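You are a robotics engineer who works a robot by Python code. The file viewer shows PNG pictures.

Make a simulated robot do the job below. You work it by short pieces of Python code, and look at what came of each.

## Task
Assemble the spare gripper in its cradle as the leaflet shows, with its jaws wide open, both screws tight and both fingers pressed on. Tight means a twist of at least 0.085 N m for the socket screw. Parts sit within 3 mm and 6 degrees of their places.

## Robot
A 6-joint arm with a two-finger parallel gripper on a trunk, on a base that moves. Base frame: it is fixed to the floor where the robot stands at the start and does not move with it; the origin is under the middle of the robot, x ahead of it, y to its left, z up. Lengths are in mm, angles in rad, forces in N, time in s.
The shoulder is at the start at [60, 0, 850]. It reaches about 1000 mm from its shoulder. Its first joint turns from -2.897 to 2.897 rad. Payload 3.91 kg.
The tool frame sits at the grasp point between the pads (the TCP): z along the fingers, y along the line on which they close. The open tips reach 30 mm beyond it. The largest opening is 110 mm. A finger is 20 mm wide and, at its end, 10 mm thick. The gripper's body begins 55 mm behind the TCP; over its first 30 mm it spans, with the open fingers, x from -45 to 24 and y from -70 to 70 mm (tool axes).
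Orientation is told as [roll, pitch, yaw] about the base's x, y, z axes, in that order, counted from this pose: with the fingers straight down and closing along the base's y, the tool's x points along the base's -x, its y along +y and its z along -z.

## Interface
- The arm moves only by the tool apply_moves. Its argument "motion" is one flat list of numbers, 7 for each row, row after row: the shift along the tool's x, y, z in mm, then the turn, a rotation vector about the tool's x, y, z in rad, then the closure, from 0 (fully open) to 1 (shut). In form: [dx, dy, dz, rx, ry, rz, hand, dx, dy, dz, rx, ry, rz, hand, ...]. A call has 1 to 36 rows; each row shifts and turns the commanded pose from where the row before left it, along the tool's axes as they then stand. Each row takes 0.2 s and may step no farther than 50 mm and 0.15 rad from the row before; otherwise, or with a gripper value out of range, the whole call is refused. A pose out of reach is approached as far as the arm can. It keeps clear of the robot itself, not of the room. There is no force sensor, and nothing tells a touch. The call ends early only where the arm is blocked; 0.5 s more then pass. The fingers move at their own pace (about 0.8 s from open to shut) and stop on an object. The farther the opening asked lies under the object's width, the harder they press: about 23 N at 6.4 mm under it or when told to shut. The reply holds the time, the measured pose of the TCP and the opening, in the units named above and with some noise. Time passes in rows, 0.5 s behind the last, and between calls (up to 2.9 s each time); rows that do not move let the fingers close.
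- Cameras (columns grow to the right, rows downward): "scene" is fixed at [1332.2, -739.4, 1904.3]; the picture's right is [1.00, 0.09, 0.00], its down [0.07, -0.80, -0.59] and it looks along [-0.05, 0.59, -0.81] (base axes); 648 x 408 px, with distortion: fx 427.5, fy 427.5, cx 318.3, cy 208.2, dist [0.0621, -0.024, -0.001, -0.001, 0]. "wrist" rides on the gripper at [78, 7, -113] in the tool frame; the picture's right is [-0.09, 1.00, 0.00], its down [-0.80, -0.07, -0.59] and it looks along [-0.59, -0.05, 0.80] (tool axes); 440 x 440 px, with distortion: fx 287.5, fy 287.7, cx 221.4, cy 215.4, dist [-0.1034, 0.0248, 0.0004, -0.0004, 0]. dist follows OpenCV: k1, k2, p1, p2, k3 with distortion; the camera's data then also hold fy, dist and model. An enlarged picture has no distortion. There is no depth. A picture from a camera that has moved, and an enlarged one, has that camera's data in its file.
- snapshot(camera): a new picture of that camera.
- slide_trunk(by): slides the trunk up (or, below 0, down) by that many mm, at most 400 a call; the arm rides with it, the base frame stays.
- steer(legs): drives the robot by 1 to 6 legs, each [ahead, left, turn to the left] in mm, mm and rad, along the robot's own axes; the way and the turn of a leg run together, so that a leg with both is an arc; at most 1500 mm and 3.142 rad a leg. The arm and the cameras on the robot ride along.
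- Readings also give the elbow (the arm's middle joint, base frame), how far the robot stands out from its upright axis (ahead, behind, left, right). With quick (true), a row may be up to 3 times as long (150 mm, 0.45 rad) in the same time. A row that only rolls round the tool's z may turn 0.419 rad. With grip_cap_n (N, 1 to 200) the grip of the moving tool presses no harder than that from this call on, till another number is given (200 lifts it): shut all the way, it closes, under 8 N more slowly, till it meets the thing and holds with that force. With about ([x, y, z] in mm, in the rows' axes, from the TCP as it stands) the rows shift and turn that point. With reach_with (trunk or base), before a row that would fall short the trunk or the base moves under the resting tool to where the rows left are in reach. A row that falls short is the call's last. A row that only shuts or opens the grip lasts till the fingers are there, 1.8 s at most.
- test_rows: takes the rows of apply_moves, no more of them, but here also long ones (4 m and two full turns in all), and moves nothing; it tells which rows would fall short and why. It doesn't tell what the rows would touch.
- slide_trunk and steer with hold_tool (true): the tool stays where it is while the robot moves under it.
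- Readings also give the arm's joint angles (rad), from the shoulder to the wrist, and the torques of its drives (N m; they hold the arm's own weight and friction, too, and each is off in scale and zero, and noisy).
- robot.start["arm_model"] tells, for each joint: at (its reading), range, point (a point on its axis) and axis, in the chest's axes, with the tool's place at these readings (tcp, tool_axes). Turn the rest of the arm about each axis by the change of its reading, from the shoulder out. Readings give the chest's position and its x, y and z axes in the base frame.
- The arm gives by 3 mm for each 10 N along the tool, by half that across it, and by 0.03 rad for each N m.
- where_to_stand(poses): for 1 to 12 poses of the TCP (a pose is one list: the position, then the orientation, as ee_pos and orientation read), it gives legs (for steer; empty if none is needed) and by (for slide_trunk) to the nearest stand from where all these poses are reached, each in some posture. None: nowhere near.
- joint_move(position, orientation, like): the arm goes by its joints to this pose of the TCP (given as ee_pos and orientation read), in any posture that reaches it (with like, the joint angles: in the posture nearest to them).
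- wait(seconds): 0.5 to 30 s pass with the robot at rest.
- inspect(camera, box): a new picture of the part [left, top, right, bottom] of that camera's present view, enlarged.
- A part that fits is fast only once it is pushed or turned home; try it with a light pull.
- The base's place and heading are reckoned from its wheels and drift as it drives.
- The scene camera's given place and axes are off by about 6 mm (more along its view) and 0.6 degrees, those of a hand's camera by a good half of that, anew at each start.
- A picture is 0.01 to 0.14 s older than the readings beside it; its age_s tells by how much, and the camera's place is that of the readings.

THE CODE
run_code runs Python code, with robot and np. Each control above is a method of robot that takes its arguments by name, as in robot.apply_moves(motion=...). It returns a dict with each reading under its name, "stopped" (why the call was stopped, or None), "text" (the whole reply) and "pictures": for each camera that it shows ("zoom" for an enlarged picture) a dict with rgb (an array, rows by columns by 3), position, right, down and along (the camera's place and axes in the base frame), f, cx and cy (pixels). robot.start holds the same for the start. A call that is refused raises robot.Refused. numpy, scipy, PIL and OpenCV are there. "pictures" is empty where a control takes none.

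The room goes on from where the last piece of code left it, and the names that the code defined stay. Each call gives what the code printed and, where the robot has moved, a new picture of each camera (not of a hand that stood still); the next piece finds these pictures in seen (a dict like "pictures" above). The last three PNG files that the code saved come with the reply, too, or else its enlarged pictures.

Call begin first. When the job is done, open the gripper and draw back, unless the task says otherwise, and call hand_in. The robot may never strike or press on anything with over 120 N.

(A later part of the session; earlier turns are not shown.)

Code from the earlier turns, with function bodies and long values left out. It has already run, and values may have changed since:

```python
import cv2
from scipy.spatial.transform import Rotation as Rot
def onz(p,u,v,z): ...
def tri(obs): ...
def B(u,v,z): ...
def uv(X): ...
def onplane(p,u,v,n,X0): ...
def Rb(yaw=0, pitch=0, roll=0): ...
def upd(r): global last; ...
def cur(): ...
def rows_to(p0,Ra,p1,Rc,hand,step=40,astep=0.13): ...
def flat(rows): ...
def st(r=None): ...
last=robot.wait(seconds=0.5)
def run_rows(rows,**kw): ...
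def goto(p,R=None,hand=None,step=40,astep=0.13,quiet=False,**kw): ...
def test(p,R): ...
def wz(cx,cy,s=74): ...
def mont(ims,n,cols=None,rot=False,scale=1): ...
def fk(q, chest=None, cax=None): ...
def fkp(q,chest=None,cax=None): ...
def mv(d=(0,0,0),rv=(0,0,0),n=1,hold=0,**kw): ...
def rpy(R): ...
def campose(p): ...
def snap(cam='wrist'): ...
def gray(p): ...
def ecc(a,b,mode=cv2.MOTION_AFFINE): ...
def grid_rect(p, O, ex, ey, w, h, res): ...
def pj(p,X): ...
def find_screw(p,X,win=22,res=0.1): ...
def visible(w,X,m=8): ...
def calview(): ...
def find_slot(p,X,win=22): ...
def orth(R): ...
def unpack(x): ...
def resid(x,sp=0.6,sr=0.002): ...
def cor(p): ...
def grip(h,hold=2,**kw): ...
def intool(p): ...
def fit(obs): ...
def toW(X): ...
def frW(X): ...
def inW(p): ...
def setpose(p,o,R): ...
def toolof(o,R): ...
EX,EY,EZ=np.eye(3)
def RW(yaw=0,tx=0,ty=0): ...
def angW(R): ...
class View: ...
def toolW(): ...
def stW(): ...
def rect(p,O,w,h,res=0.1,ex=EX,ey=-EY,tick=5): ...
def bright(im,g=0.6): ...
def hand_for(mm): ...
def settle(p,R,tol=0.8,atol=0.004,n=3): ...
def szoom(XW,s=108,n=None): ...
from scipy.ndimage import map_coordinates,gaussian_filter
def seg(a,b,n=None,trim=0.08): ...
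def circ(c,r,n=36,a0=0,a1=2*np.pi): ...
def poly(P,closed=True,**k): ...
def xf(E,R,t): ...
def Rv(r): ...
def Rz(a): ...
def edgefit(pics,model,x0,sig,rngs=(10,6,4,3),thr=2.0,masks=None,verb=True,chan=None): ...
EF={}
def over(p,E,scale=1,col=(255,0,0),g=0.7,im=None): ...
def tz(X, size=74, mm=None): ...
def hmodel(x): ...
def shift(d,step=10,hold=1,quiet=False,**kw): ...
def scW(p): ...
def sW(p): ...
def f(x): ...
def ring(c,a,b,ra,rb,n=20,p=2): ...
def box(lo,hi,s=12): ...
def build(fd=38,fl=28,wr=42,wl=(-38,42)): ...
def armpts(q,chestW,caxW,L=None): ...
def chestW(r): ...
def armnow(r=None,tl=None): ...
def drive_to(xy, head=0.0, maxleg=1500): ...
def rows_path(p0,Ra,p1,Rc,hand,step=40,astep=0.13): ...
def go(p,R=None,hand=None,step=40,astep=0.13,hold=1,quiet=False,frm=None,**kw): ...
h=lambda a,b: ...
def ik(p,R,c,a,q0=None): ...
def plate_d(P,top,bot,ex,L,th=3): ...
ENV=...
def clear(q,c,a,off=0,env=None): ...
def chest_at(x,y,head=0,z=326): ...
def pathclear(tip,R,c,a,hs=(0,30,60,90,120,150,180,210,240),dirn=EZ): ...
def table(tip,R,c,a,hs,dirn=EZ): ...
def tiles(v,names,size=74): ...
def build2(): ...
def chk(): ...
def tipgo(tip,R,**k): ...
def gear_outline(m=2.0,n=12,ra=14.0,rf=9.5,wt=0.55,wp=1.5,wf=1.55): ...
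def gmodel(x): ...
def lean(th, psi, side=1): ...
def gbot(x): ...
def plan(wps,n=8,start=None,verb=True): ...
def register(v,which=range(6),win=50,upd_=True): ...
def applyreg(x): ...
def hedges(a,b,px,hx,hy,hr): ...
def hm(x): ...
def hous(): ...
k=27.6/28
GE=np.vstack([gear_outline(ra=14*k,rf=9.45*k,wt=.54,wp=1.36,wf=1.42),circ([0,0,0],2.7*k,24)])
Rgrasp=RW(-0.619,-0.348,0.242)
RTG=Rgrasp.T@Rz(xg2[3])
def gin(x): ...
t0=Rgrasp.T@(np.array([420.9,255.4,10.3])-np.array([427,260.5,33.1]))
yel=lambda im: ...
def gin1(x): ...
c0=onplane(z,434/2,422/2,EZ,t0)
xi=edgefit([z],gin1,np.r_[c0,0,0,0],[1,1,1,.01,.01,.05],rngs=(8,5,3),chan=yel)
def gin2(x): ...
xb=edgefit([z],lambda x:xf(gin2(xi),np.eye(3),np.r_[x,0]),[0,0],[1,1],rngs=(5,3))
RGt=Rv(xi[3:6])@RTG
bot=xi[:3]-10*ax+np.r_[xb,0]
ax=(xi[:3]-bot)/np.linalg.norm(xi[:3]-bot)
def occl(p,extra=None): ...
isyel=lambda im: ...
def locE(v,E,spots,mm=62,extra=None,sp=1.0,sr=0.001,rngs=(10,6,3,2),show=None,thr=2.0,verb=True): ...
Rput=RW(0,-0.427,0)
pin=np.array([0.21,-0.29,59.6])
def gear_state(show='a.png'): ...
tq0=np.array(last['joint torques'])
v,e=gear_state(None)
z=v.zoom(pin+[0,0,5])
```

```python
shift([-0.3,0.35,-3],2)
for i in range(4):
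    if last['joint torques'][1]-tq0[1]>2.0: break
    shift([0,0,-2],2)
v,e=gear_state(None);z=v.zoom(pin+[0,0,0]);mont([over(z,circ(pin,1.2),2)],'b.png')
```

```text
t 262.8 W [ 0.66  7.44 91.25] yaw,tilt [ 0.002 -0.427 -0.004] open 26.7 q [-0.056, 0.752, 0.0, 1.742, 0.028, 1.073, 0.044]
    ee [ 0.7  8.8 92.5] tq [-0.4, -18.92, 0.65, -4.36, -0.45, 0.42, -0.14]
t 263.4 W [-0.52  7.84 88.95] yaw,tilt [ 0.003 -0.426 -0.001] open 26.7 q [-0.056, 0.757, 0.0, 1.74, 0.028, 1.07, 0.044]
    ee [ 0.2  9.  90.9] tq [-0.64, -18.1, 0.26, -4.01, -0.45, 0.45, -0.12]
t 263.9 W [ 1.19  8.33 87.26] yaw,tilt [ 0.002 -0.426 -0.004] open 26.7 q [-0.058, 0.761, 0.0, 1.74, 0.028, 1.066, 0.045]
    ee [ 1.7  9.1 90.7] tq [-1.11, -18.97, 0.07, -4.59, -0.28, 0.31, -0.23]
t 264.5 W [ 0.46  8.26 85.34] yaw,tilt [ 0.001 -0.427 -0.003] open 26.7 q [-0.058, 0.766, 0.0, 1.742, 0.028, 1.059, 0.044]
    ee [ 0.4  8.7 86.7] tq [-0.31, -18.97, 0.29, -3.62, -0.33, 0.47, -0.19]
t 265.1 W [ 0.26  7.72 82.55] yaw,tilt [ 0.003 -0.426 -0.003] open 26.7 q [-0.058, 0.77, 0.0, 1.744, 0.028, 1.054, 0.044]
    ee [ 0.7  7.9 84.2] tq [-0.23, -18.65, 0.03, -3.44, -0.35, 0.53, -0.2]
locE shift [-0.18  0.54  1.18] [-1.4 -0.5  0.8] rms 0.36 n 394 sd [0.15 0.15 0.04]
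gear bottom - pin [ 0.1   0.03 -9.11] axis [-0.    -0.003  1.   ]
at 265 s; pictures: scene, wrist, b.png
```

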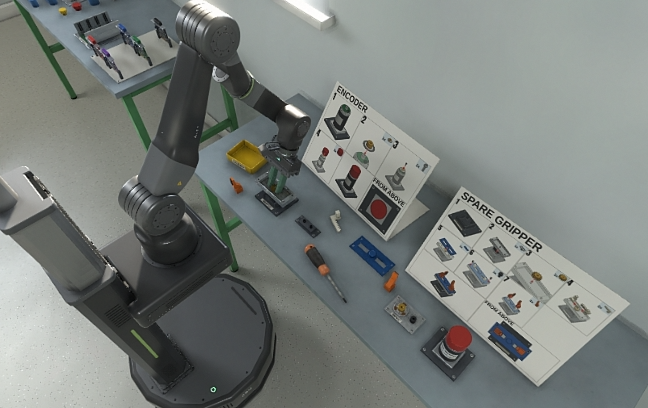

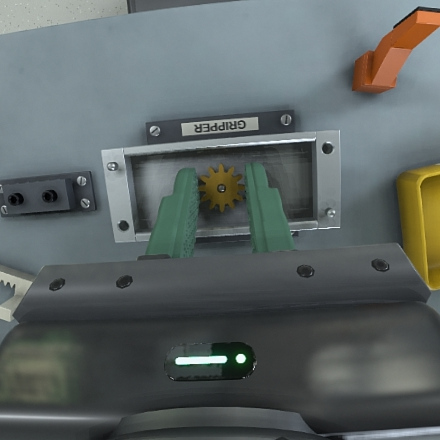

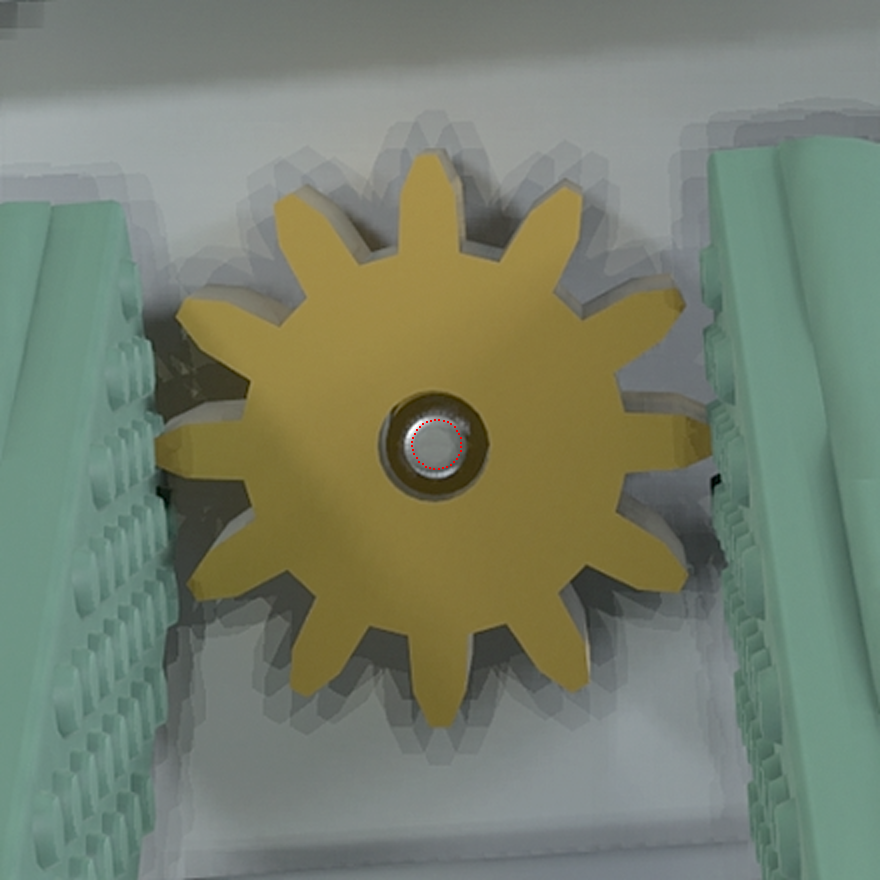

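```python
shift([0,0,-1.5],2)
grip(hand_for(40),4);shift([0,5,40],10)
go((0,30,130),RW(0,-0.3),hand=hand_for(80));v=View();locE(v,hous(),[[-48,0,60],[48,0,60],[0,-15,60]],extra=isyel)
z=v.zoom(pin)
def gW(x): return xf(GE,Rz(x[3]),x[:3])
xgear=edgefit([z],gW,[0.2,-0.3,59.6,-0.05],[.5,.5,1,.1],rngs=(8,5,3),chan=yel);mont([over(z,gW(xgear),1.5)],'a.png')
VR=[]
for pos,yaw,t in [((175,75,90),0,(-0.3,0)),((185,65,100),-1.2,(0,0)),((185,65,100),1.3,(0,0))]:
    go(pos,RW(yaw,*t));v=View().loc([4,5]);v.z=v.zoom([183,72,10],mm=90);VR.append(v)
mont([v.z for v in VR],'b.png');mont([rect(v.z,[183,72,10],88,70,0.2) for v in VR],'c.png')
```

```text
t 265.6 W [-0.42  7.79 81.02] yaw,tilt [ 0.002 -0.432 -0.003] open 26.7 q [-0.058, 0.775, 0.0, 1.74, 0.028, 1.054, 0.044]
    ee [ 1.3  8.5 82.8] tq [-0.38, -18.02, 0.46, -4.86, -0.54, 0.15, -0.15]
t 268.9 W [  0.04  11.66 123.26] yaw,tilt [ 0.001 -0.43  -0.003] open 40.4 q [-0.056, 0.693, 0.0, 1.712, 0.028, 1.164, 0.047]
    ee [  0.1  15.2 124.4] tq [-0.36, -18.02, 0.39, -4.94, -0.54, 0.54, -0.18]
t 269.6 W [  1.05  30.63 129.29] yaw,tilt [ 0.003 -0.294  0.003] open 79.5 q [-0.054, 0.648, 0.0, 1.728, 0.026, 1.058, 0.044]
locE shift [-0.71  0.87  0.7 ] [-0.7 -0.5  0.2] rms 0.41 n 392 sd [0.2  0.19 0.04]
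fit [ 0.123 -0.032 59.193 -0.053] sd [0.015 0.021 0.255 0.001] n [216] rms 0.23
t 271.8 W [175.02  73.19  90.5 ] yaw,tilt [-0.006 -0.304  0.005] open 79.5 q [0.302, 0.855, 0.0, 1.485, -0.093, 1.096, -0.234]
loc [4, 5] shift [-0.125  0.072 -0.309] [-0.016  0.024 -0.396] rms 0.08
t 274.3 W [182.63  66.41  98.63] yaw,tilt [-1.198 -0.002 -0.004] open 79.5 q [0.356, 0.733, 0.0, 1.655, -0.005, 0.752, 0.853]
loc [5] shift [-0.436  0.497 -0.107] [ 0.242  0.208 -0.022] rms 0.0
t 278.7 W [186.39  64.75 101.41] yaw,tilt [1.299 0.001 0.   ] open 79.5 q [0.365, 0.73, 0.0, 1.653, 0.0, 0.757, -1.656]
no landmarks
at 279 s; pictures: scene, wrist, a.png, b.png, c.png
```

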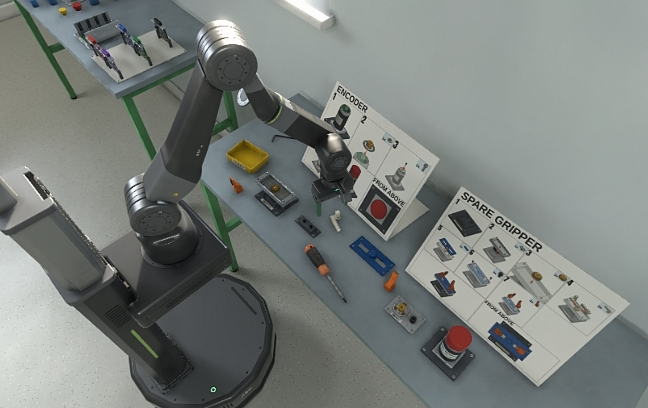

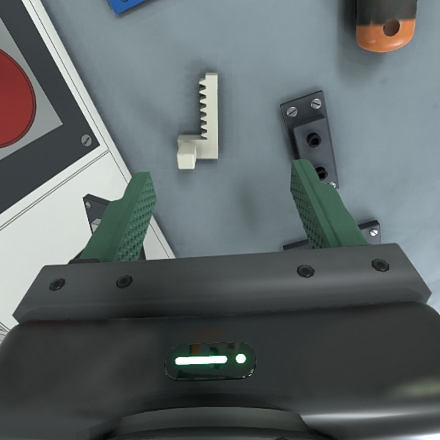

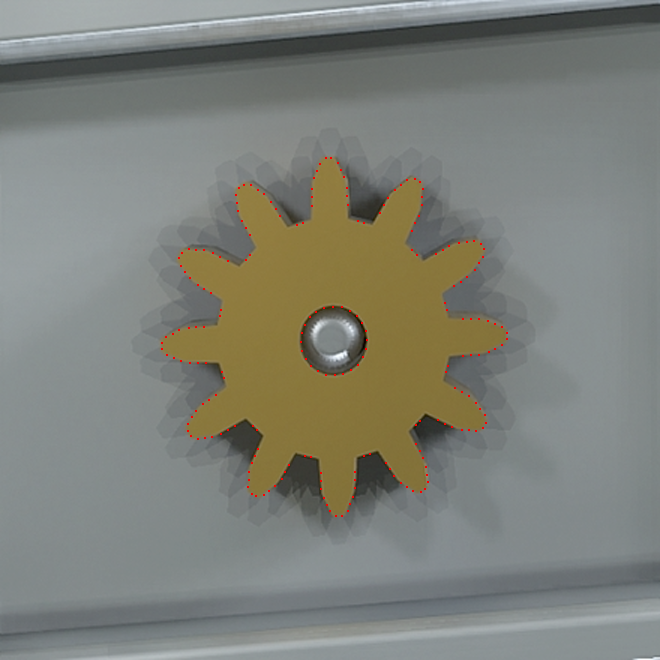

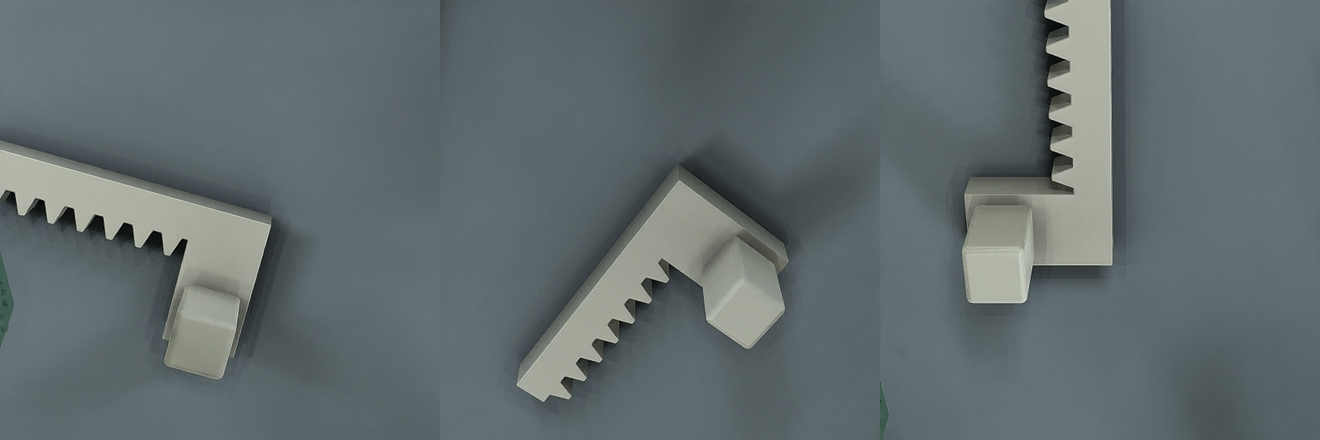

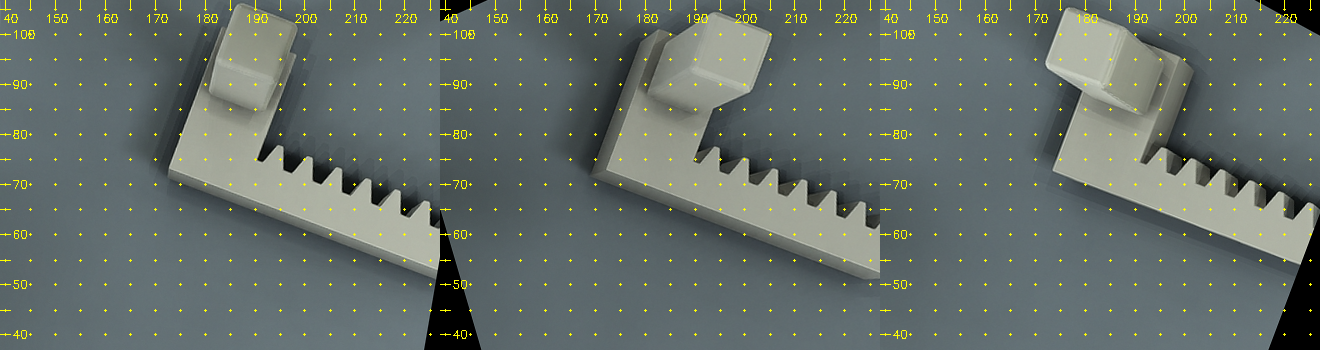

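```python
VR[2].z2=VR[2].zoom([205,70,10],mm=85)
Z=[v.z for v in VR]
Q={}
for n,o in dict(corner=[(Z[0],270,224),(Z[1],240,182),(Z[2],232,265)],inner=[(Z[0],187,239),(Z[1],229,259),(Z[2],193,194)],cbot=[(Z[0],271,215),(Z[1],239,164)],
    postc=[(Z[0],198,349),(Z[1],306,312),(Z[2],116,275)]).items():
    Q[n],e=tri(o);print(n,Q[n],e)
zt_=Q['corner'][2];end=onz(Z[1],77,385,zt_);rx=end-Q['corner'];rx/=np.linalg.norm(rx);ry=np.cross(EZ,rx);print(np.arctan2(rx[1],rx[0]))
O=Q['postc'].copy();O[2]=zt_
mont([bright(rect(z,O+rx*22-ry*6,80,42,0.065,rx,-ry,tick=0)) for z in (Z[1],VR[2].z2)],'a.png',1)
Rr=np.array([rx,ry,EZ]).T
for n in Q: print(n,(Q[n]-O)@Rr)
print((end-O)@Rr)
```

```text
corner [172.951  73.35    8.958] [0.07, 0.27, 0.32]
inner [190.417  75.676   7.896] [0.45, 1.02, 0.66]
cbot [172.791  73.589  -1.176] [0.08, 0.08]
postc [188.115  91.881  29.542] [1.03, 0.47, 0.61]
-0.3598959655704531
corner [ -7.666 -22.684   0.   ]
inner [  7.862 -14.356  -1.062]
cbot [ -7.9   -22.517 -10.134]
postc [ 0.     0.    20.584]
[ 53.601 -22.684   0.   ]
at 279 s; pictures: a.png
```

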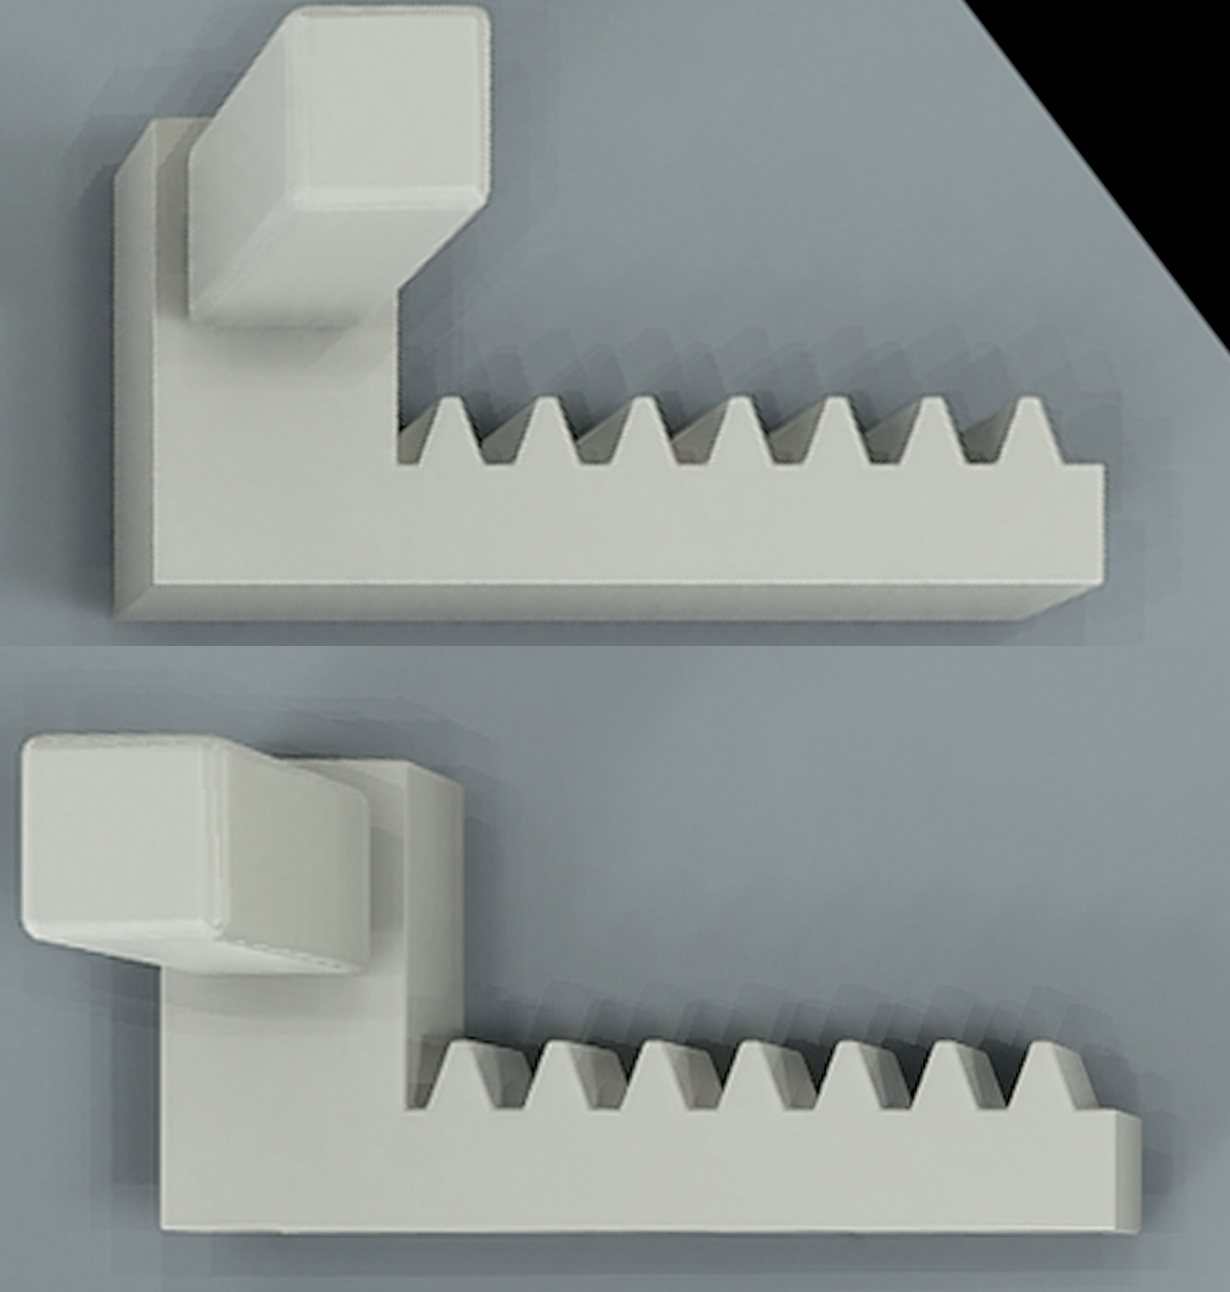

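```python
def rack_edges(xa=8,xb=8,L=53.8,yb=22.5,yr=14.8,yt=10.4,yf=7.5,x0=11.3,wt=0.55,wr=2.15,parts='all'):
    E=[seg([-xa,-yb,0],[L,-yb,0],trim=0.02),seg([-xa,-yb,0],[-xa,-7,0]),seg([L,-yb,0],[L,-yr,0],trim=.15),seg([xb,-yr,0],[xb,-7,0],trim=.2)]
    for k in range(7):
        c=x0+2*np.pi*k
        E+=[seg([c+s*wr,-yr,0],[c+s*wt,-yt,0],4,0.2) for s in (1,-1)]+[seg([c-wt,-yt,0],[c+wt,-yt,0],2,0.4)]
        if k<6: E.append(seg([c+wr,-yr,0],[c+2*np.pi-wr,-yr,0],2,0.35))
    return np.vstack(E)
def post_edges(hp=20.0,w=6.0): return poly([[-w,-w,hp],[w,-w,hp],[w,w,hp],[-w,w,hp]],trim=0.15)
pics=[Z[0],Z[1],VR[2].z2]
def rm(x):
    E=xf(np.vstack([rack_edges(x[4],x[4],*x[5:9],7.5,*x[9:12]),post_edges(x[12],x[13])]),Rz(x[3]),x[:3])
    return [xf(E,np.eye(3),x[14+3*k:17+3*k]) for k in range(3)]
x0=np.r_[O[0],O[1]-0.3,9,-0.358,8,53.8,22.5,14.8,10.4,11.3,.55,2.15,20.3,5.8,np.zeros(9)]
sg=np.r_[1,1,1,.02,[.5]*6,.2,.2,1,.3,[.15,.15,.4],[.3,.3,.5],[.6,.6,.6]]
xr=edgefit(pics,rm,x0,sg,rngs=(5,3,2,2))
mont([over(p,E,1.5) for p,E in zip(pics[1:],rm(xr)[1:])],'a.png')
```

```text
fit [188.167  91.642   9.103  -0.36    7.976  53.968  22.573  14.694  10.325  11.456   0.599   2.175  21.095   6.004  -0.014   0.048   0.316  -0.038  -0.077
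  -0.734   0.404  -0.442   0.384] sd [0.139 0.16  0.38  0.001 0.031 0.091 0.055 0.062 0.06  0.048 0.045 0.045 0.092 0.021 0.132 0.131 0.299 0.166 0.138 0.312 0.189 0.139 0.32 ] n [191, 219, 217] rms 0.2
at 279 s; pictures: a.png
```

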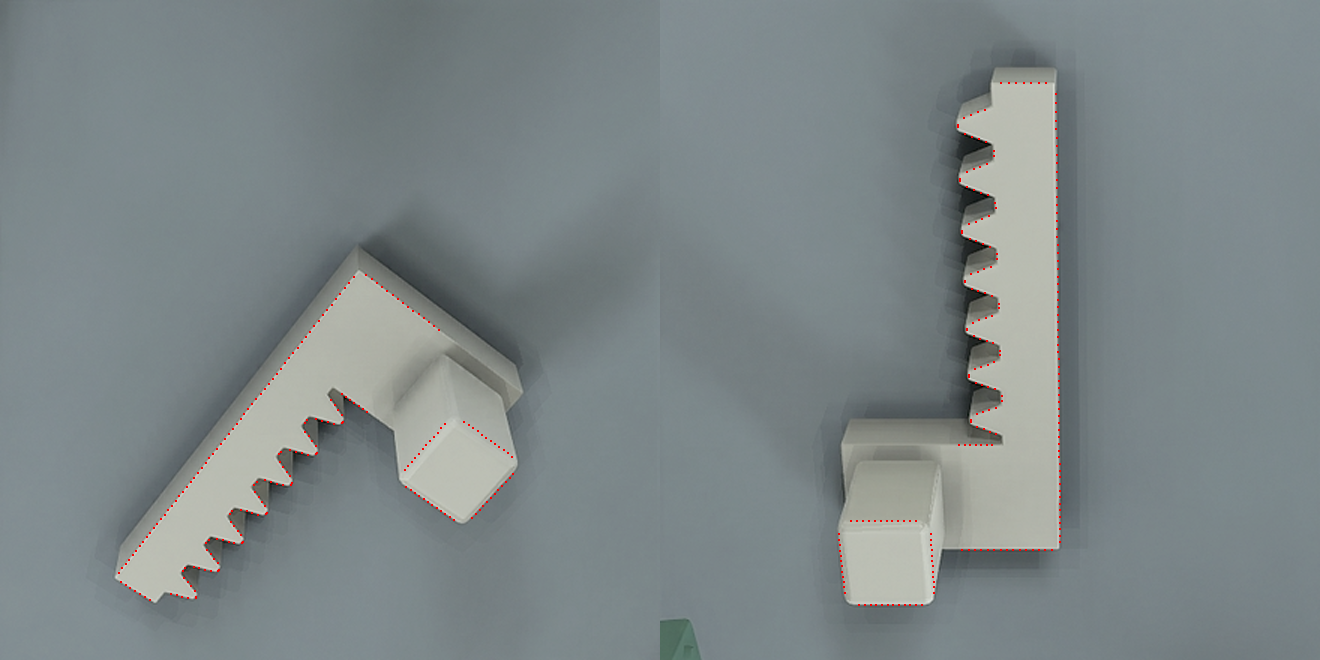

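```python
RKE=rack_edges(7.98,7.98,53.97,22.57,14.69,10.33,7.5,11.45,0.6,2.17);PKE=post_edges(21.1,6.0)
ENV0=dict(ENV)
def plan2(wps,**k): return plan(wps,**k)
rk=xr[:3].copy();psi=-xr[3];Rk=lean(0.3,psi);d=np.array([np.sin(psi),np.cos(psi),0])
tipR=rk+[0,0,7]-2*d
go((185,60,110),RW(xr[3]),hand=hand_for(28))
plan([(tipR+[0,0,40],Rk),(tipR,Rk)])
tipgo(tipR+[0,0,35],Rk,step=15,astep=0.08)
def rackW(x): return xf(np.vstack([RKE,PKE]),Rz(x[3]),x[:3])
def see_rack(x0,sig=(1.5,1.5,1,.02),show='a.png',rngs=(12,6,3,2)):
    v=View();z=v.zoom(x0[:3]+Rz(x0[3])@[22,-8,5],mm=80);x=edgefit([z],rackW,x0,sig,rngs=rngs,masks=[occl(z)])
    if show: mont([over(z,rackW(x),1.5)],show)
    return v,x
v,x=see_rack(xr[:4]);p,R=v.tool();e=x[:3]+[0,0,7]-2*d-(p+30*R[:,2]);print(e,angW(R)[0]-x[3])
```

```text
t 281.7 W [184.66  60.69 110.8 ] yaw,tilt [-0.36   0.001 -0.   ] open 27.5 q [0.367, 0.703, 0.0, 1.665, 0.0, 0.771, 0.002]
[(45.5, 'body-L1', 1.0), (25.0, 'body-L1', 1.0)]
t 283.1 W [190.    98.05  79.89] yaw,tilt [-0.36  -0.274  0.107] open 27.5 q [0.353, 0.918, 0.0, 1.36, 0.009, 1.159, 0.01]
   clear [('body-L1', 43), ('fing-L1', 49), ('wrist-L1', 61), ('fore-L1', 67), ('cam-L1', 128)] tq [-0.28, -23.39, 0.23, -5.9, -0.59, 0.24, -0.19]
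fit [188.952  91.611   9.212  -0.36 ] sd [0.045 0.028 0.187 0.001] n [206] rms 0.38
[  1.425  -0.199 -34.967] 8.172055457777994e-05
at 283 s; pictures: scene, wrist, a.png
```

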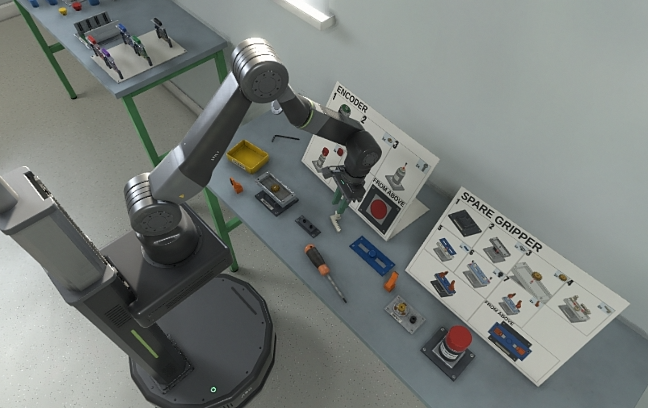

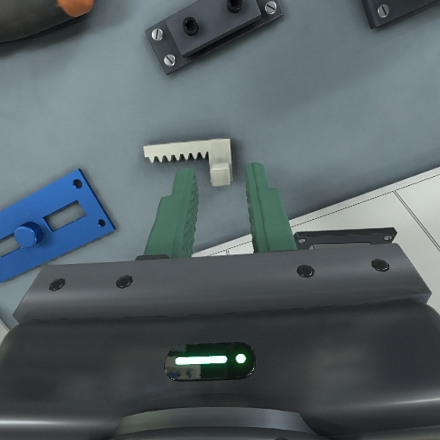

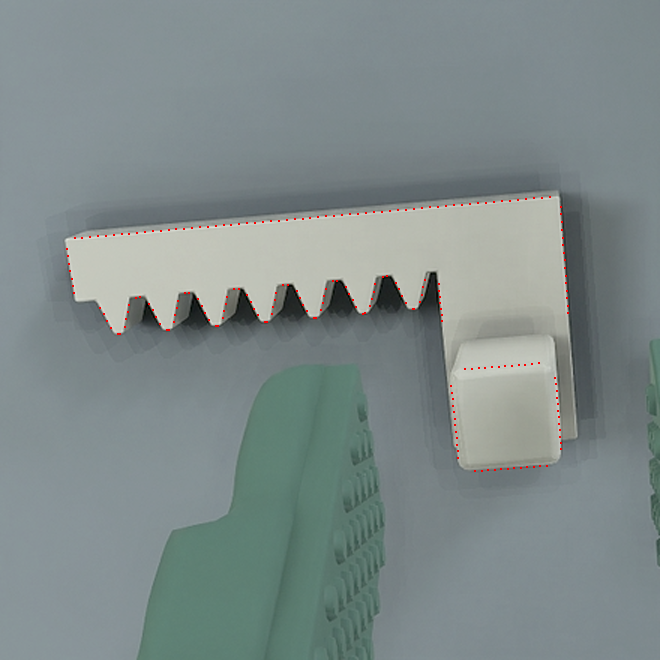

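```python
shift([e[0],e[1],-20],7)
v,x=see_rack(x,show=None);p,R=v.tool();e=x[:3]+[0,0,7]-2*d-(p+30*R[:,2]);print(e)
if np.abs(e[:2]).max()<3:
    shift(e,5);v,x=see_rack(x,show=None);p,R=v.tool();print(x[:3]+[0,0,7]-2*d-(p+30*R[:,2]))
    Rrel=R.T@Rz(x[3]);trel=R.T@(x[:3]-p);trel[1]=0
    grip(1,5);print(last['opening']);shift([0,0,20],7)
def rack_in(t0,R0_,show='a.png',sig=(1,1,1,.02,.02,.02)):
    z=tz(t0+R0_@[22,-8,3],mm=78)
    m=lambda x: xf(np.vstack([RKE,PKE[np.abs(PKE[:,3])>0.5]]),Rv(x[3:])@R0_,x[:3])
    x=edgefit([z],m,np.r_[t0,0,0,0],sig,rngs=(8,5,3,2),masks=[occl(z)])
    if show: mont([over(z,m(x),2)],show)
    return x[:3],Rv(x[3:])@R0_
trk,Rrk=rack_in(trel,Rrel)
```

```text
t 283.9 W [191.81  97.23  59.61] yaw,tilt [-0.361 -0.277  0.107] open 27.5 q [0.358, 0.951, 0.0, 1.363, 0.007, 1.121, 0.007]
    ee [193.2  98.4  63.4] tq [0.07, -23.97, 0.39, -5.49, -0.63, 0.23, -0.19]
fit [188.379  91.891   8.391  -0.361] sd [0.038 0.028 0.154 0.001] n [204] rms 0.26
[ -0.962   0.961 -15.528]
t 285.0 W [192.1   99.23  43.62] yaw,tilt [-0.36  -0.274  0.107] open 27.5 q [0.356, 0.984, 0.0, 1.358, 0.009, 1.093, 0.009]
    ee [191.   99.5  45.6] tq [0.03, -24.32, 0.16, -5.12, -0.67, 0.25, -0.25]
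fit [189.195  91.974   9.068  -0.361] sd [0.038 0.026 0.142 0.001] n [211] rms 0.26
[-0.457 -1.033  1.159]
10.8
t 288.1 W [191.55  98.59  64.18] yaw,tilt [-0.36  -0.277  0.109] open 10.8 q [0.354, 0.948, 0.0, 1.358, 0.009, 1.131, 0.009]
    ee [190.4  99.9  66.2] tq [-0.71, -23.55, 0.26, -6.04, -0.66, 0.44, -0.17]
fit [-1.241 -0.05  34.528 -0.018  0.013 -0.01 ] sd [0.194 0.052 0.507 0.008 0.007 0.004] n [150] rms 0.55
at 288 s; pictures: scene, wrist, a.png
```

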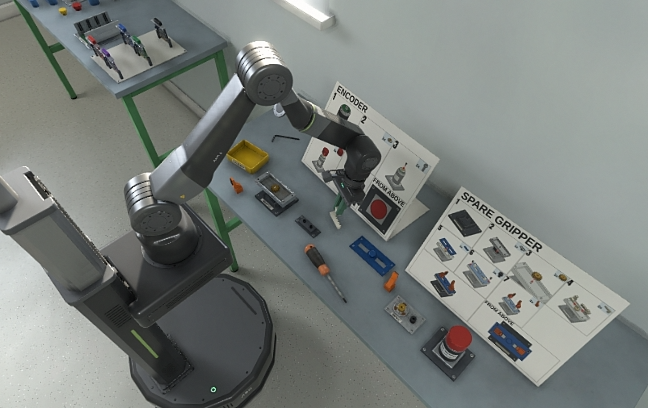

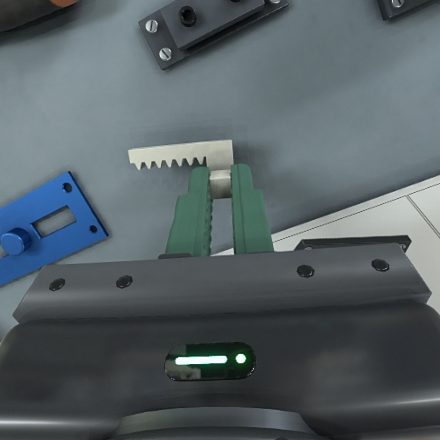

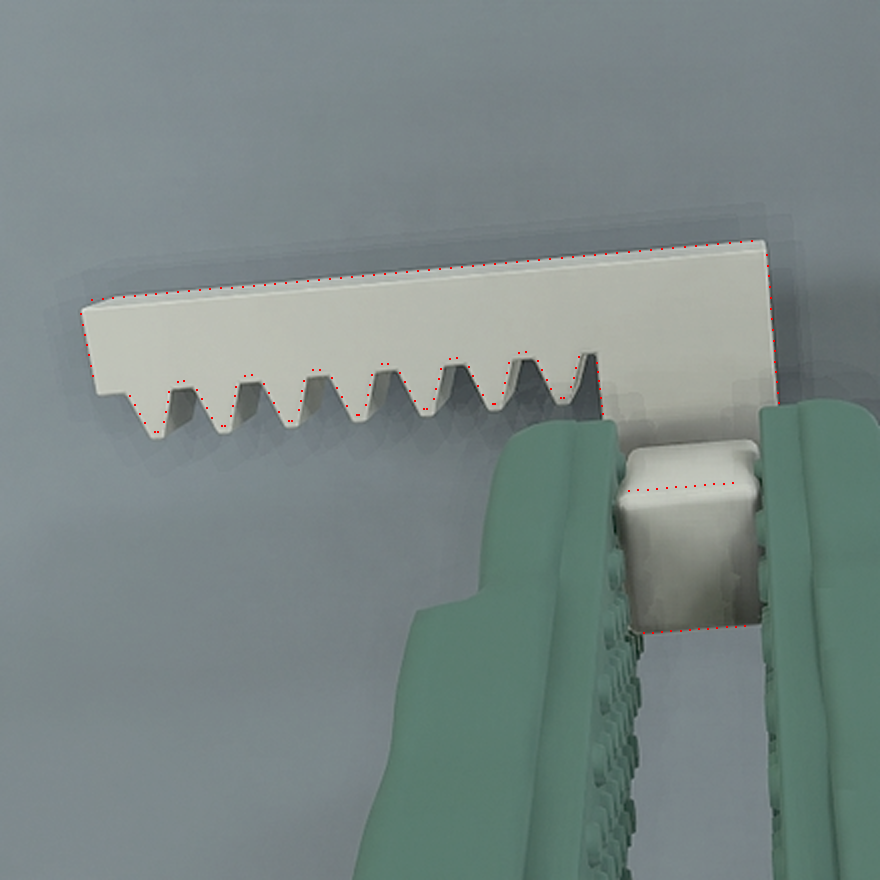

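```python
isback=(np.abs(RKE[:,1]+22.57)<0.01)&(np.abs(RKE[:,3])>0.9)
RK2=RKE.copy();RK2[isback,2]=-10;RK2=RK2[~(isback&(RKE[:,0]>49))]
def rack_in(t0,R0_,show='a.png',sig=(1,1,1,.01,.01,.02),E=None):
    z=tz(t0+R0_@[22,-8,3],mm=78);E=RK2 if E is None else E
    m=lambda x: xf(E,Rv(x[3:])@R0_,x[:3])
    x=edgefit([z],m,np.r_[t0,0,0,0],sig,rngs=(6,4,3,2),masks=[occl(z)])
    if show: mont([over(z,np.vstack([m(x),xf(PKE,Rv(x[3:])@R0_,x[:3])]),2)],show)
    return x[:3],Rv(x[3:])@R0_
print(trel);trk,Rrk=rack_in(trel,Rrel)
```

```text
[-2.527  0.    35.338]
fit [-2.325 -0.127 35.211  0.001 -0.011 -0.001] sd [0.167 0.05  0.361 0.006 0.004 0.003] n [163] rms 0.16
at 288 s; pictures: a.png
```

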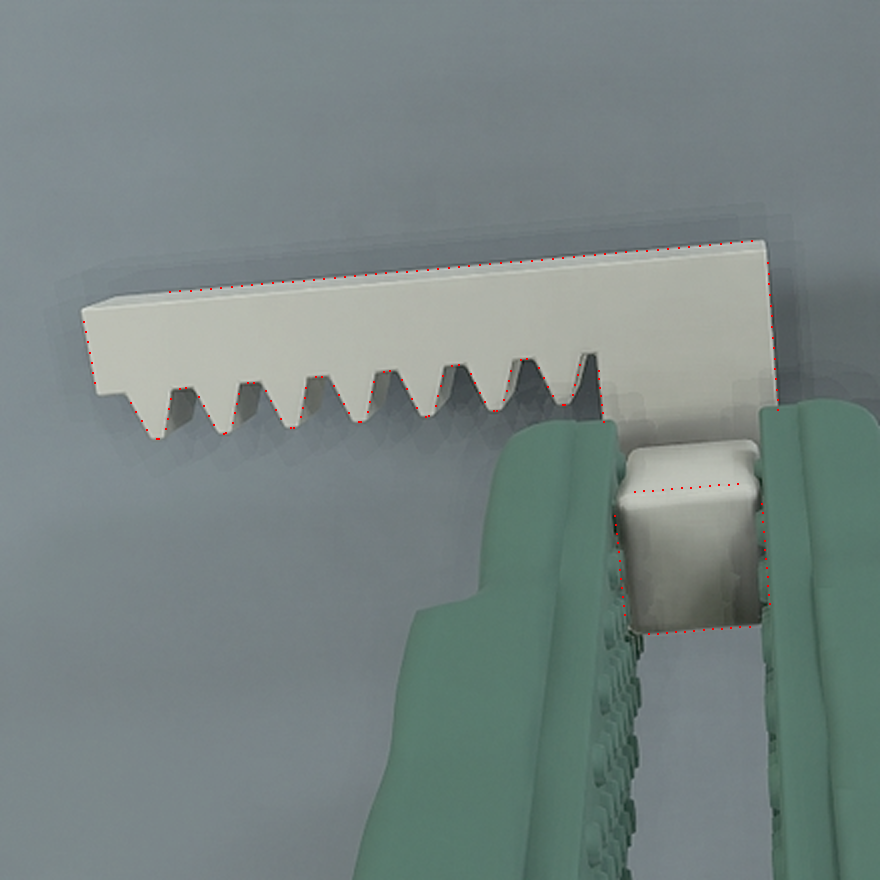

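```python
warm=lambda im:(gaussian_filter(im[...,0]-im[...,2],1.5))>0.03*im[...,0]
def part_goal(tW,RWp,tin,Rin):
    R=RWp@Rin.T;return np.array(tW,float)-R@tin,R
T1=np.array([-40.18,-0.15,59.4]);RT1=Rz(0.004)
p,R=part_goal(T1+[0,0,14],RT1,trk,Rrk);print(p,angW(R))
go(toolW()[0]+[0,-20,90],None,step=25);go(p+[0,0,45],R,step=30,astep=0.08);go(p+[0,0,5],R,step=10)
def rack_state(T,RT,spots,show='a.png'):
    v=View();locE(v,hous(),spots,extra=warm,show=show);p,R=v.tool();t=p+R@trk;Rr=R@Rrk
    e=t-T;a=Rot.from_matrix(Rr@RT.T).as_rotvec();em=t+Rr@[40,-15,-10]-(T+RT@[40,-15,-10])
    print('post',e.round(2),'mesh',em.round(2),'rot',a.round(4));return v,e,em,a
SP1=[[-58,0,60],[48,0,60],[0,0,60]]
v,e,em,a=rack_state(T1,RT1,SP1)
```

```text
[-40.204   8.205 107.684] [ 0.003 -0.305  0.003]
t 289.6 W [191.31  76.94 153.2 ] yaw,tilt [-0.359 -0.276  0.108] open 10.8 q [0.368, 0.77, 0.0, 1.389, 0.003, 1.278, -0.002]
t 292.8 W [-40.54  11.76 151.78] yaw,tilt [ 0.004 -0.307  0.   ] open 10.8 q [-0.155, 0.571, 0.0, 1.77, 0.056, 1.103, 0.127]
t 293.9 W [-39.4    6.3  114.35] yaw,tilt [ 0.006 -0.302  0.004] open 10.8 q [-0.154, 0.646, 0.0, 1.806, 0.065, 0.988, 0.113]
locE shift [-0.14 -0.83 -0.19] [0.8 0.9 1. ] rms 0.36 n 404 sd [0.17 0.16 0.09]
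post [ 0.41 -2.49 20.48] mesh [ 0.42 -2.34 20.29] rot [0.004 0.003 0.003]
at 294 s; pictures: scene, wrist, a.png
```

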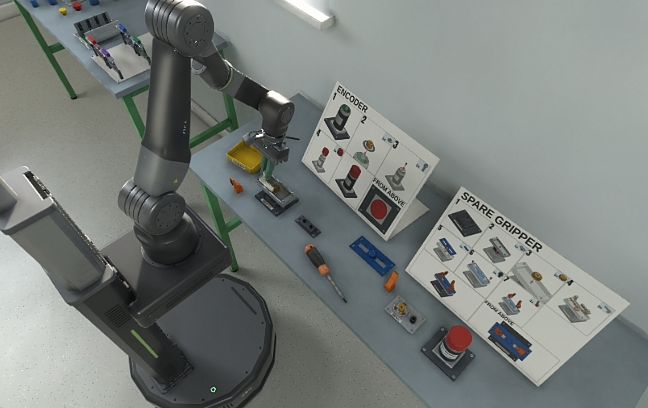

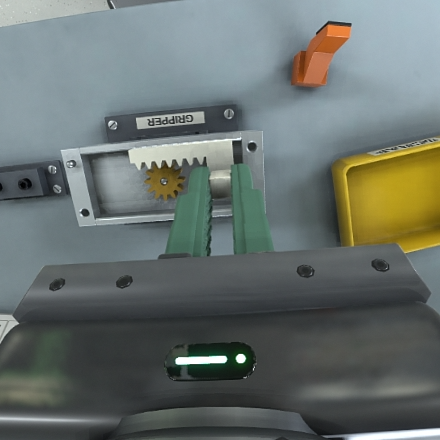

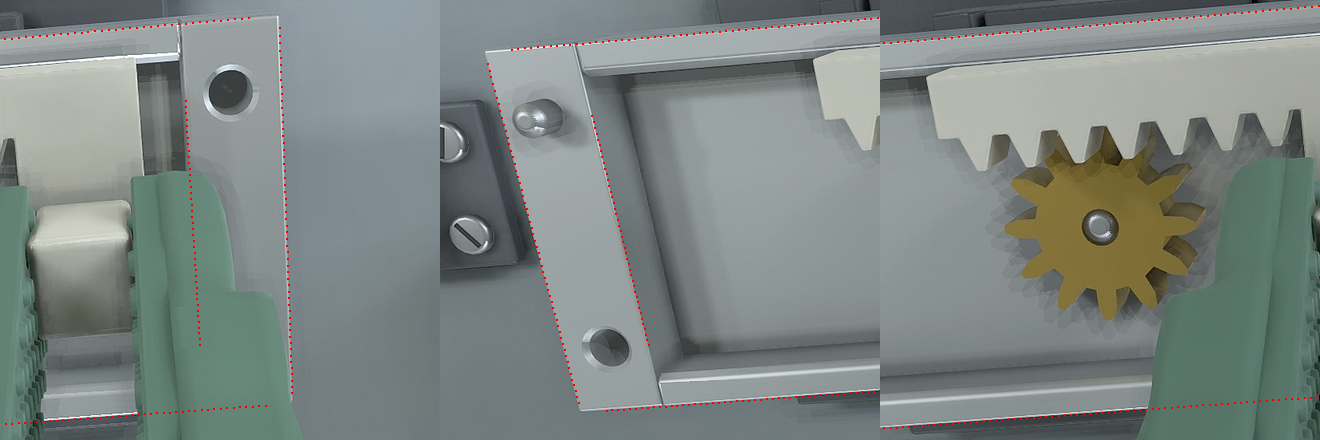

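```python
shift([-em[0],-em[1],-6],4,quiet=True);v,e,em,a=rack_state(T1,RT1,SP1,None)
def nudge_until(statefn,tol=(0.25,0.3),n=6,dz=None,zmin=None):
    for i in range(n):
        v,e,em,a=statefn()
        if abs(em[0])<tol[0] and abs(em[1])<tol[1]: break
        d=np.array([-em[0],-em[1],0.]);
        # a change under 1 mm is not followed, so pair it with a step in height
        d[2]=-1.2 if em[2]-1.2>zmin else 1.2
        shift(d,4,quiet=True)
    return v,e,em,a
v,e,em,a=nudge_until(lambda:rack_state(T1,RT1,SP1,None),zmin=11.6)
z=v.zoom([-2,-10,65]);mont([bright(z)],'a.png',scale=2)
```

```text
locE shift [0.33 0.33 0.23] [ 0.8  0.4 -0.2] rms 0.35 n 402 sd [0.17 0.16 0.09]
post [ 0.01  1.   14.5 ] mesh [ 0.    1.16 14.26] rot [0.004 0.005 0.003]
locE shift [0.33 0.33 0.23] [ 0.8  0.4 -0.1] rms 0.35 n 402 sd [0.17 0.16 0.09]
post [ 0.01  1.   14.5 ] mesh [ 0.    1.16 14.26] rot [0.004 0.005 0.003]
locE shift [0.16 0.11 0.74] [1.1 0.6 0.5] rms 0.36 n 409 sd [0.17 0.15 0.09]
post [ 0.61 -0.47 13.83] mesh [ 0.61 -0.31 13.6 ] rot [0.004 0.004 0.003]
locE shift [ 0.46 -0.55  1.29] [1.2 1.  1. ] rms 0.37 n 407 sd [0.16 0.15 0.09]
post [-0.5  -0.4  12.69] mesh [-0.48 -0.24 12.53] rot [0.004 0.002 0.003]
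locE shift [ 0.76 -0.31  0.11] [1.3 0.8 0.4] rms 0.36 n 409 sd [0.16 0.15 0.09]
post [ 0.08 -0.16 13.15] mesh [ 0.08 -0.01 12.96] rot [0.003 0.004 0.003]
at 296 s; pictures: scene, wrist, a.png
```

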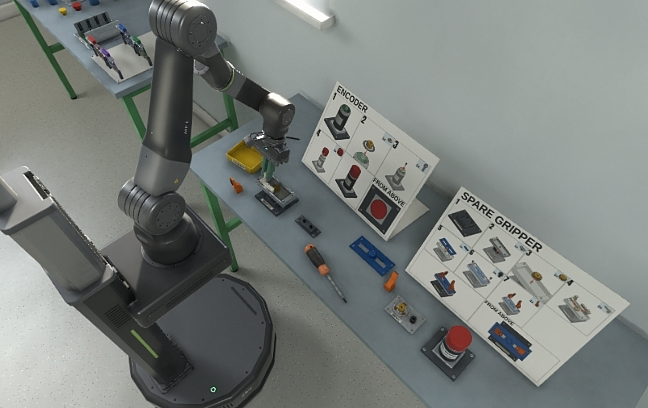

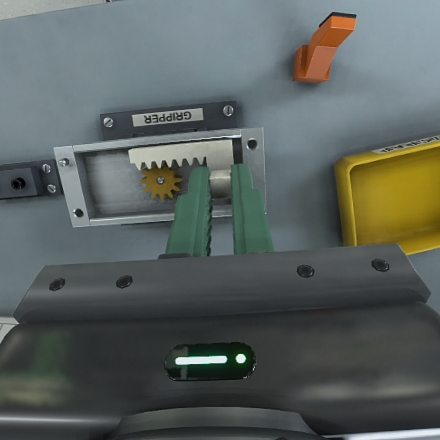

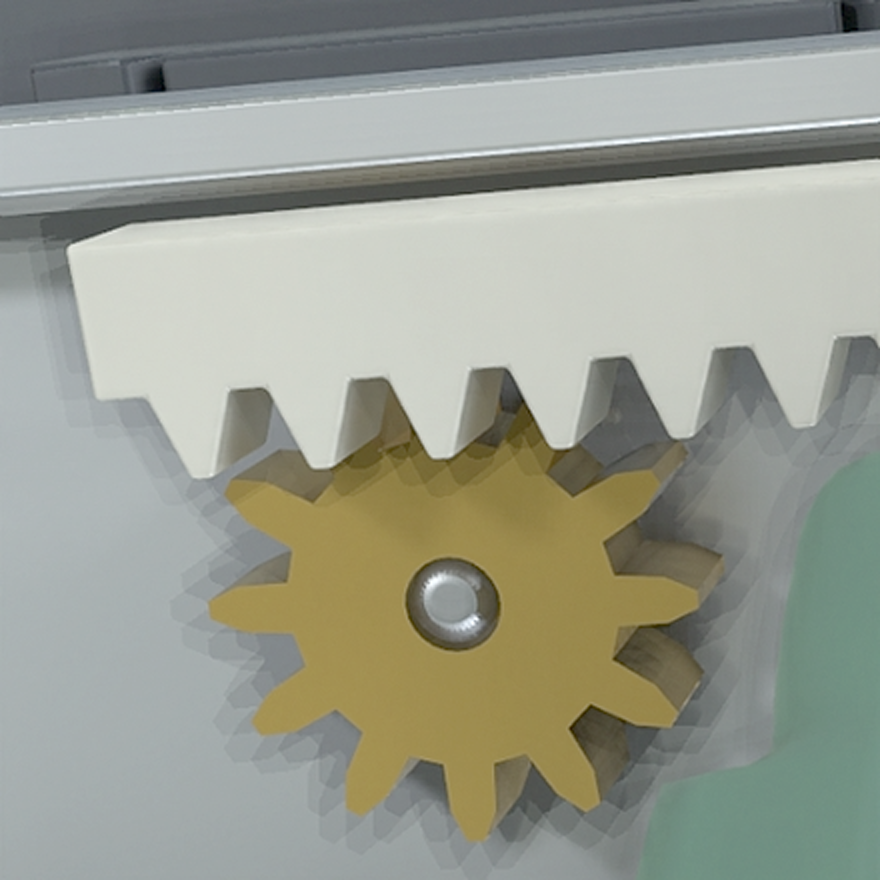

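```python
def tq(n=3):
    T=[last['joint torques']]+[upd(robot.wait(seconds=0.5))['joint torques'] for i in range(n-1)];return np.mean(T,0)
tq0=tq();print(tq0)
for i in range(3):
    shift([0,0,-2],2,quiet=True);t_=tq();print((t_-tq0).round(2))
    v,e,em,a=rack_state(T1,RT1,SP1,None)
    if t_[1]-tq0[1]>1.2: break
z=v.zoom([-2,-10,65]);mont([bright(z)],'a.png',scale=2)
```

```text
[ -0.14  -17.177   0.44   -4.647  -0.527   0.403  -0.167]
[-0.03  0.17 -0.13  0.06  0.05 -0.05 -0.02]
locE shift [0.05 0.41 1.14] [1.2 0.4 2.5] rms 0.36 n 404 sd [0.16 0.15 0.09]
post [ 0.9   0.12 11.72] mesh [ 0.9   0.26 11.51] rot [0.004 0.004 0.003]
[ 0.    0.24  0.1   0.2   0.06 -0.08 -0.07]
locE shift [0.37 0.75 1.72] [0.9 0.5 0.1] rms 0.36 n 397 sd [0.16 0.15 0.09]
post [ 0.55 -0.06  9.85] mesh [0.56 0.1  9.64] rot [0.005 0.003 0.003]
[-0.11 -0.18 -0.05  0.05  0.09 -0.02 -0.03]
locE shift [0.54 0.29 1.53] [1.  0.5 0.3] rms 0.36 n 405 sd [0.16 0.15 0.09]
post [0.37 0.24 7.64] mesh [0.38 0.4  7.42] rot [0.005 0.004 0.003]
at 302 s; pictures: scene, wrist, a.png
```

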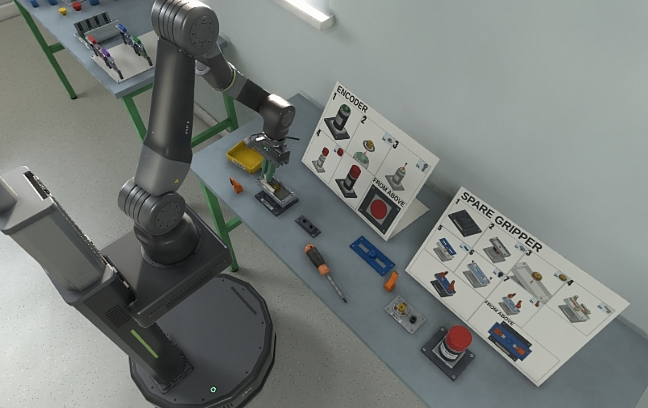

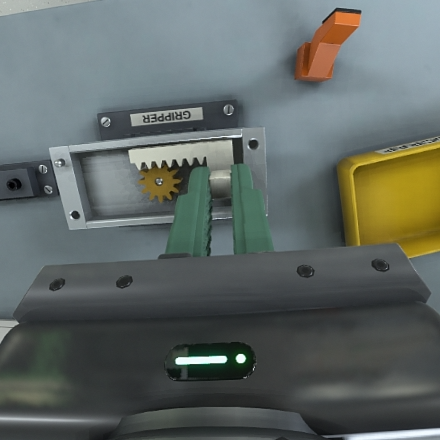

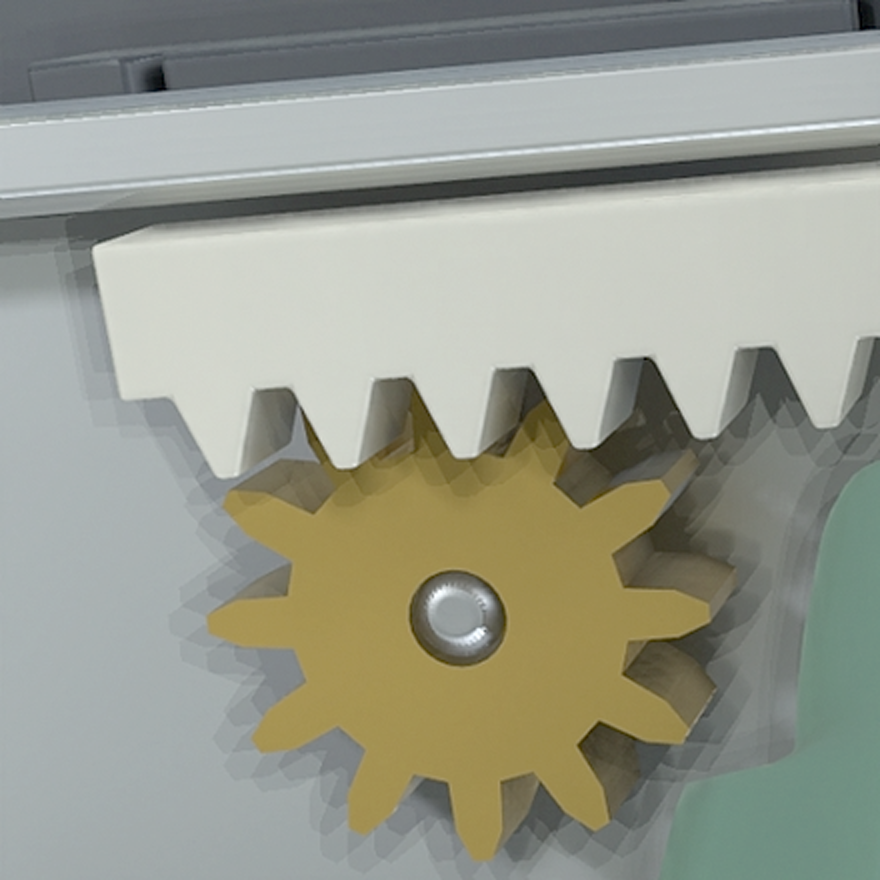

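```python
for i in range(4):
    shift([-0.08,-0.08,-2],2,quiet=True);t_=tq(2);print((t_-tq0).round(2))
    if t_[1]-tq0[1]>1.2: break
v,e,em,a=rack_state(T1,RT1,SP1,None)
if e[2]<1.2:
    grip(hand_for(20),4);shift([0,3,45],10)
    go((0,30,135),RW(0,-0.3),hand=hand_for(90));v=View();locE(v,hous(),[[-48,0,60],[48,0,60],[0,-15,60]],extra=warm)
    z=v.zoom(pin);xgear=edgefit([z],gW,xgear,[.5,.5,1,.1],rngs=(8,5,3),chan=yel)
    z2=v.zoom([-20,-5,62],mm=80);xr1=edgefit([z2],lambda x:xf(RKE[~isback],Rz(x[3]),x[:3]),np.r_[T1,0.004],[1,1,1,.02],rngs=(6,4,3,2))
    mont([over(z,gW(xgear),1.5),over(z2,rackW(xr1),1.5)],'a.png')
```

```text
[-0.42 -0.11 -0.03  0.33  0.08  0.09 -0.  ]
[-0.26 -0.32  0.19  0.19  0.09 -0.05 -0.05]
[ 0.04 -0.46 -0.18  0.31  0.1  -0.09 -0.06]
[-0.29  0.87 -0.05  1.12  0.23 -0.29 -0.08]
locE shift [ 0.06  0.12 -0.43] [1.2 1.2 1.5] rms 0.36 n 410 sd [0.15 0.14 0.09]
post [-0.16  0.22  0.8 ] mesh [-0.12  0.39  0.71] rot [0.005 0.001 0.003]
t 309.6 W [-42.06   9.13 137.54] yaw,tilt [ 0.006 -0.303  0.001] open 20.1 q [-0.155, 0.6, 0.0, 1.782, 0.059, 1.058, 0.122]
    ee [-40.8  12.3 138.3] tq [0.47, -16.87, 0.38, -5.47, -0.57, 0.45, -0.23]
t 310.8 W [  0.69  31.03 133.22] yaw,tilt [-0.004 -0.301  0.006] open 90.0 q [-0.052, 0.641, 0.0, 1.723, 0.026, 1.079, 0.049]
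locE shift [0.31 0.17 1.72] [-1.  -1.   1.3] rms 0.43 n 419 sd [0.2  0.2  0.04]
fit [ 0.127 -0.039 59.151 -0.077] sd [0.015 0.021 0.266 0.001] n [216] rms 0.2
fit [-40.503   0.256  59.832   0.007] sd [0.043 0.084 0.217 0.003] n [111] rms 0.16
at 311 s; pictures: scene, wrist, a.png
```

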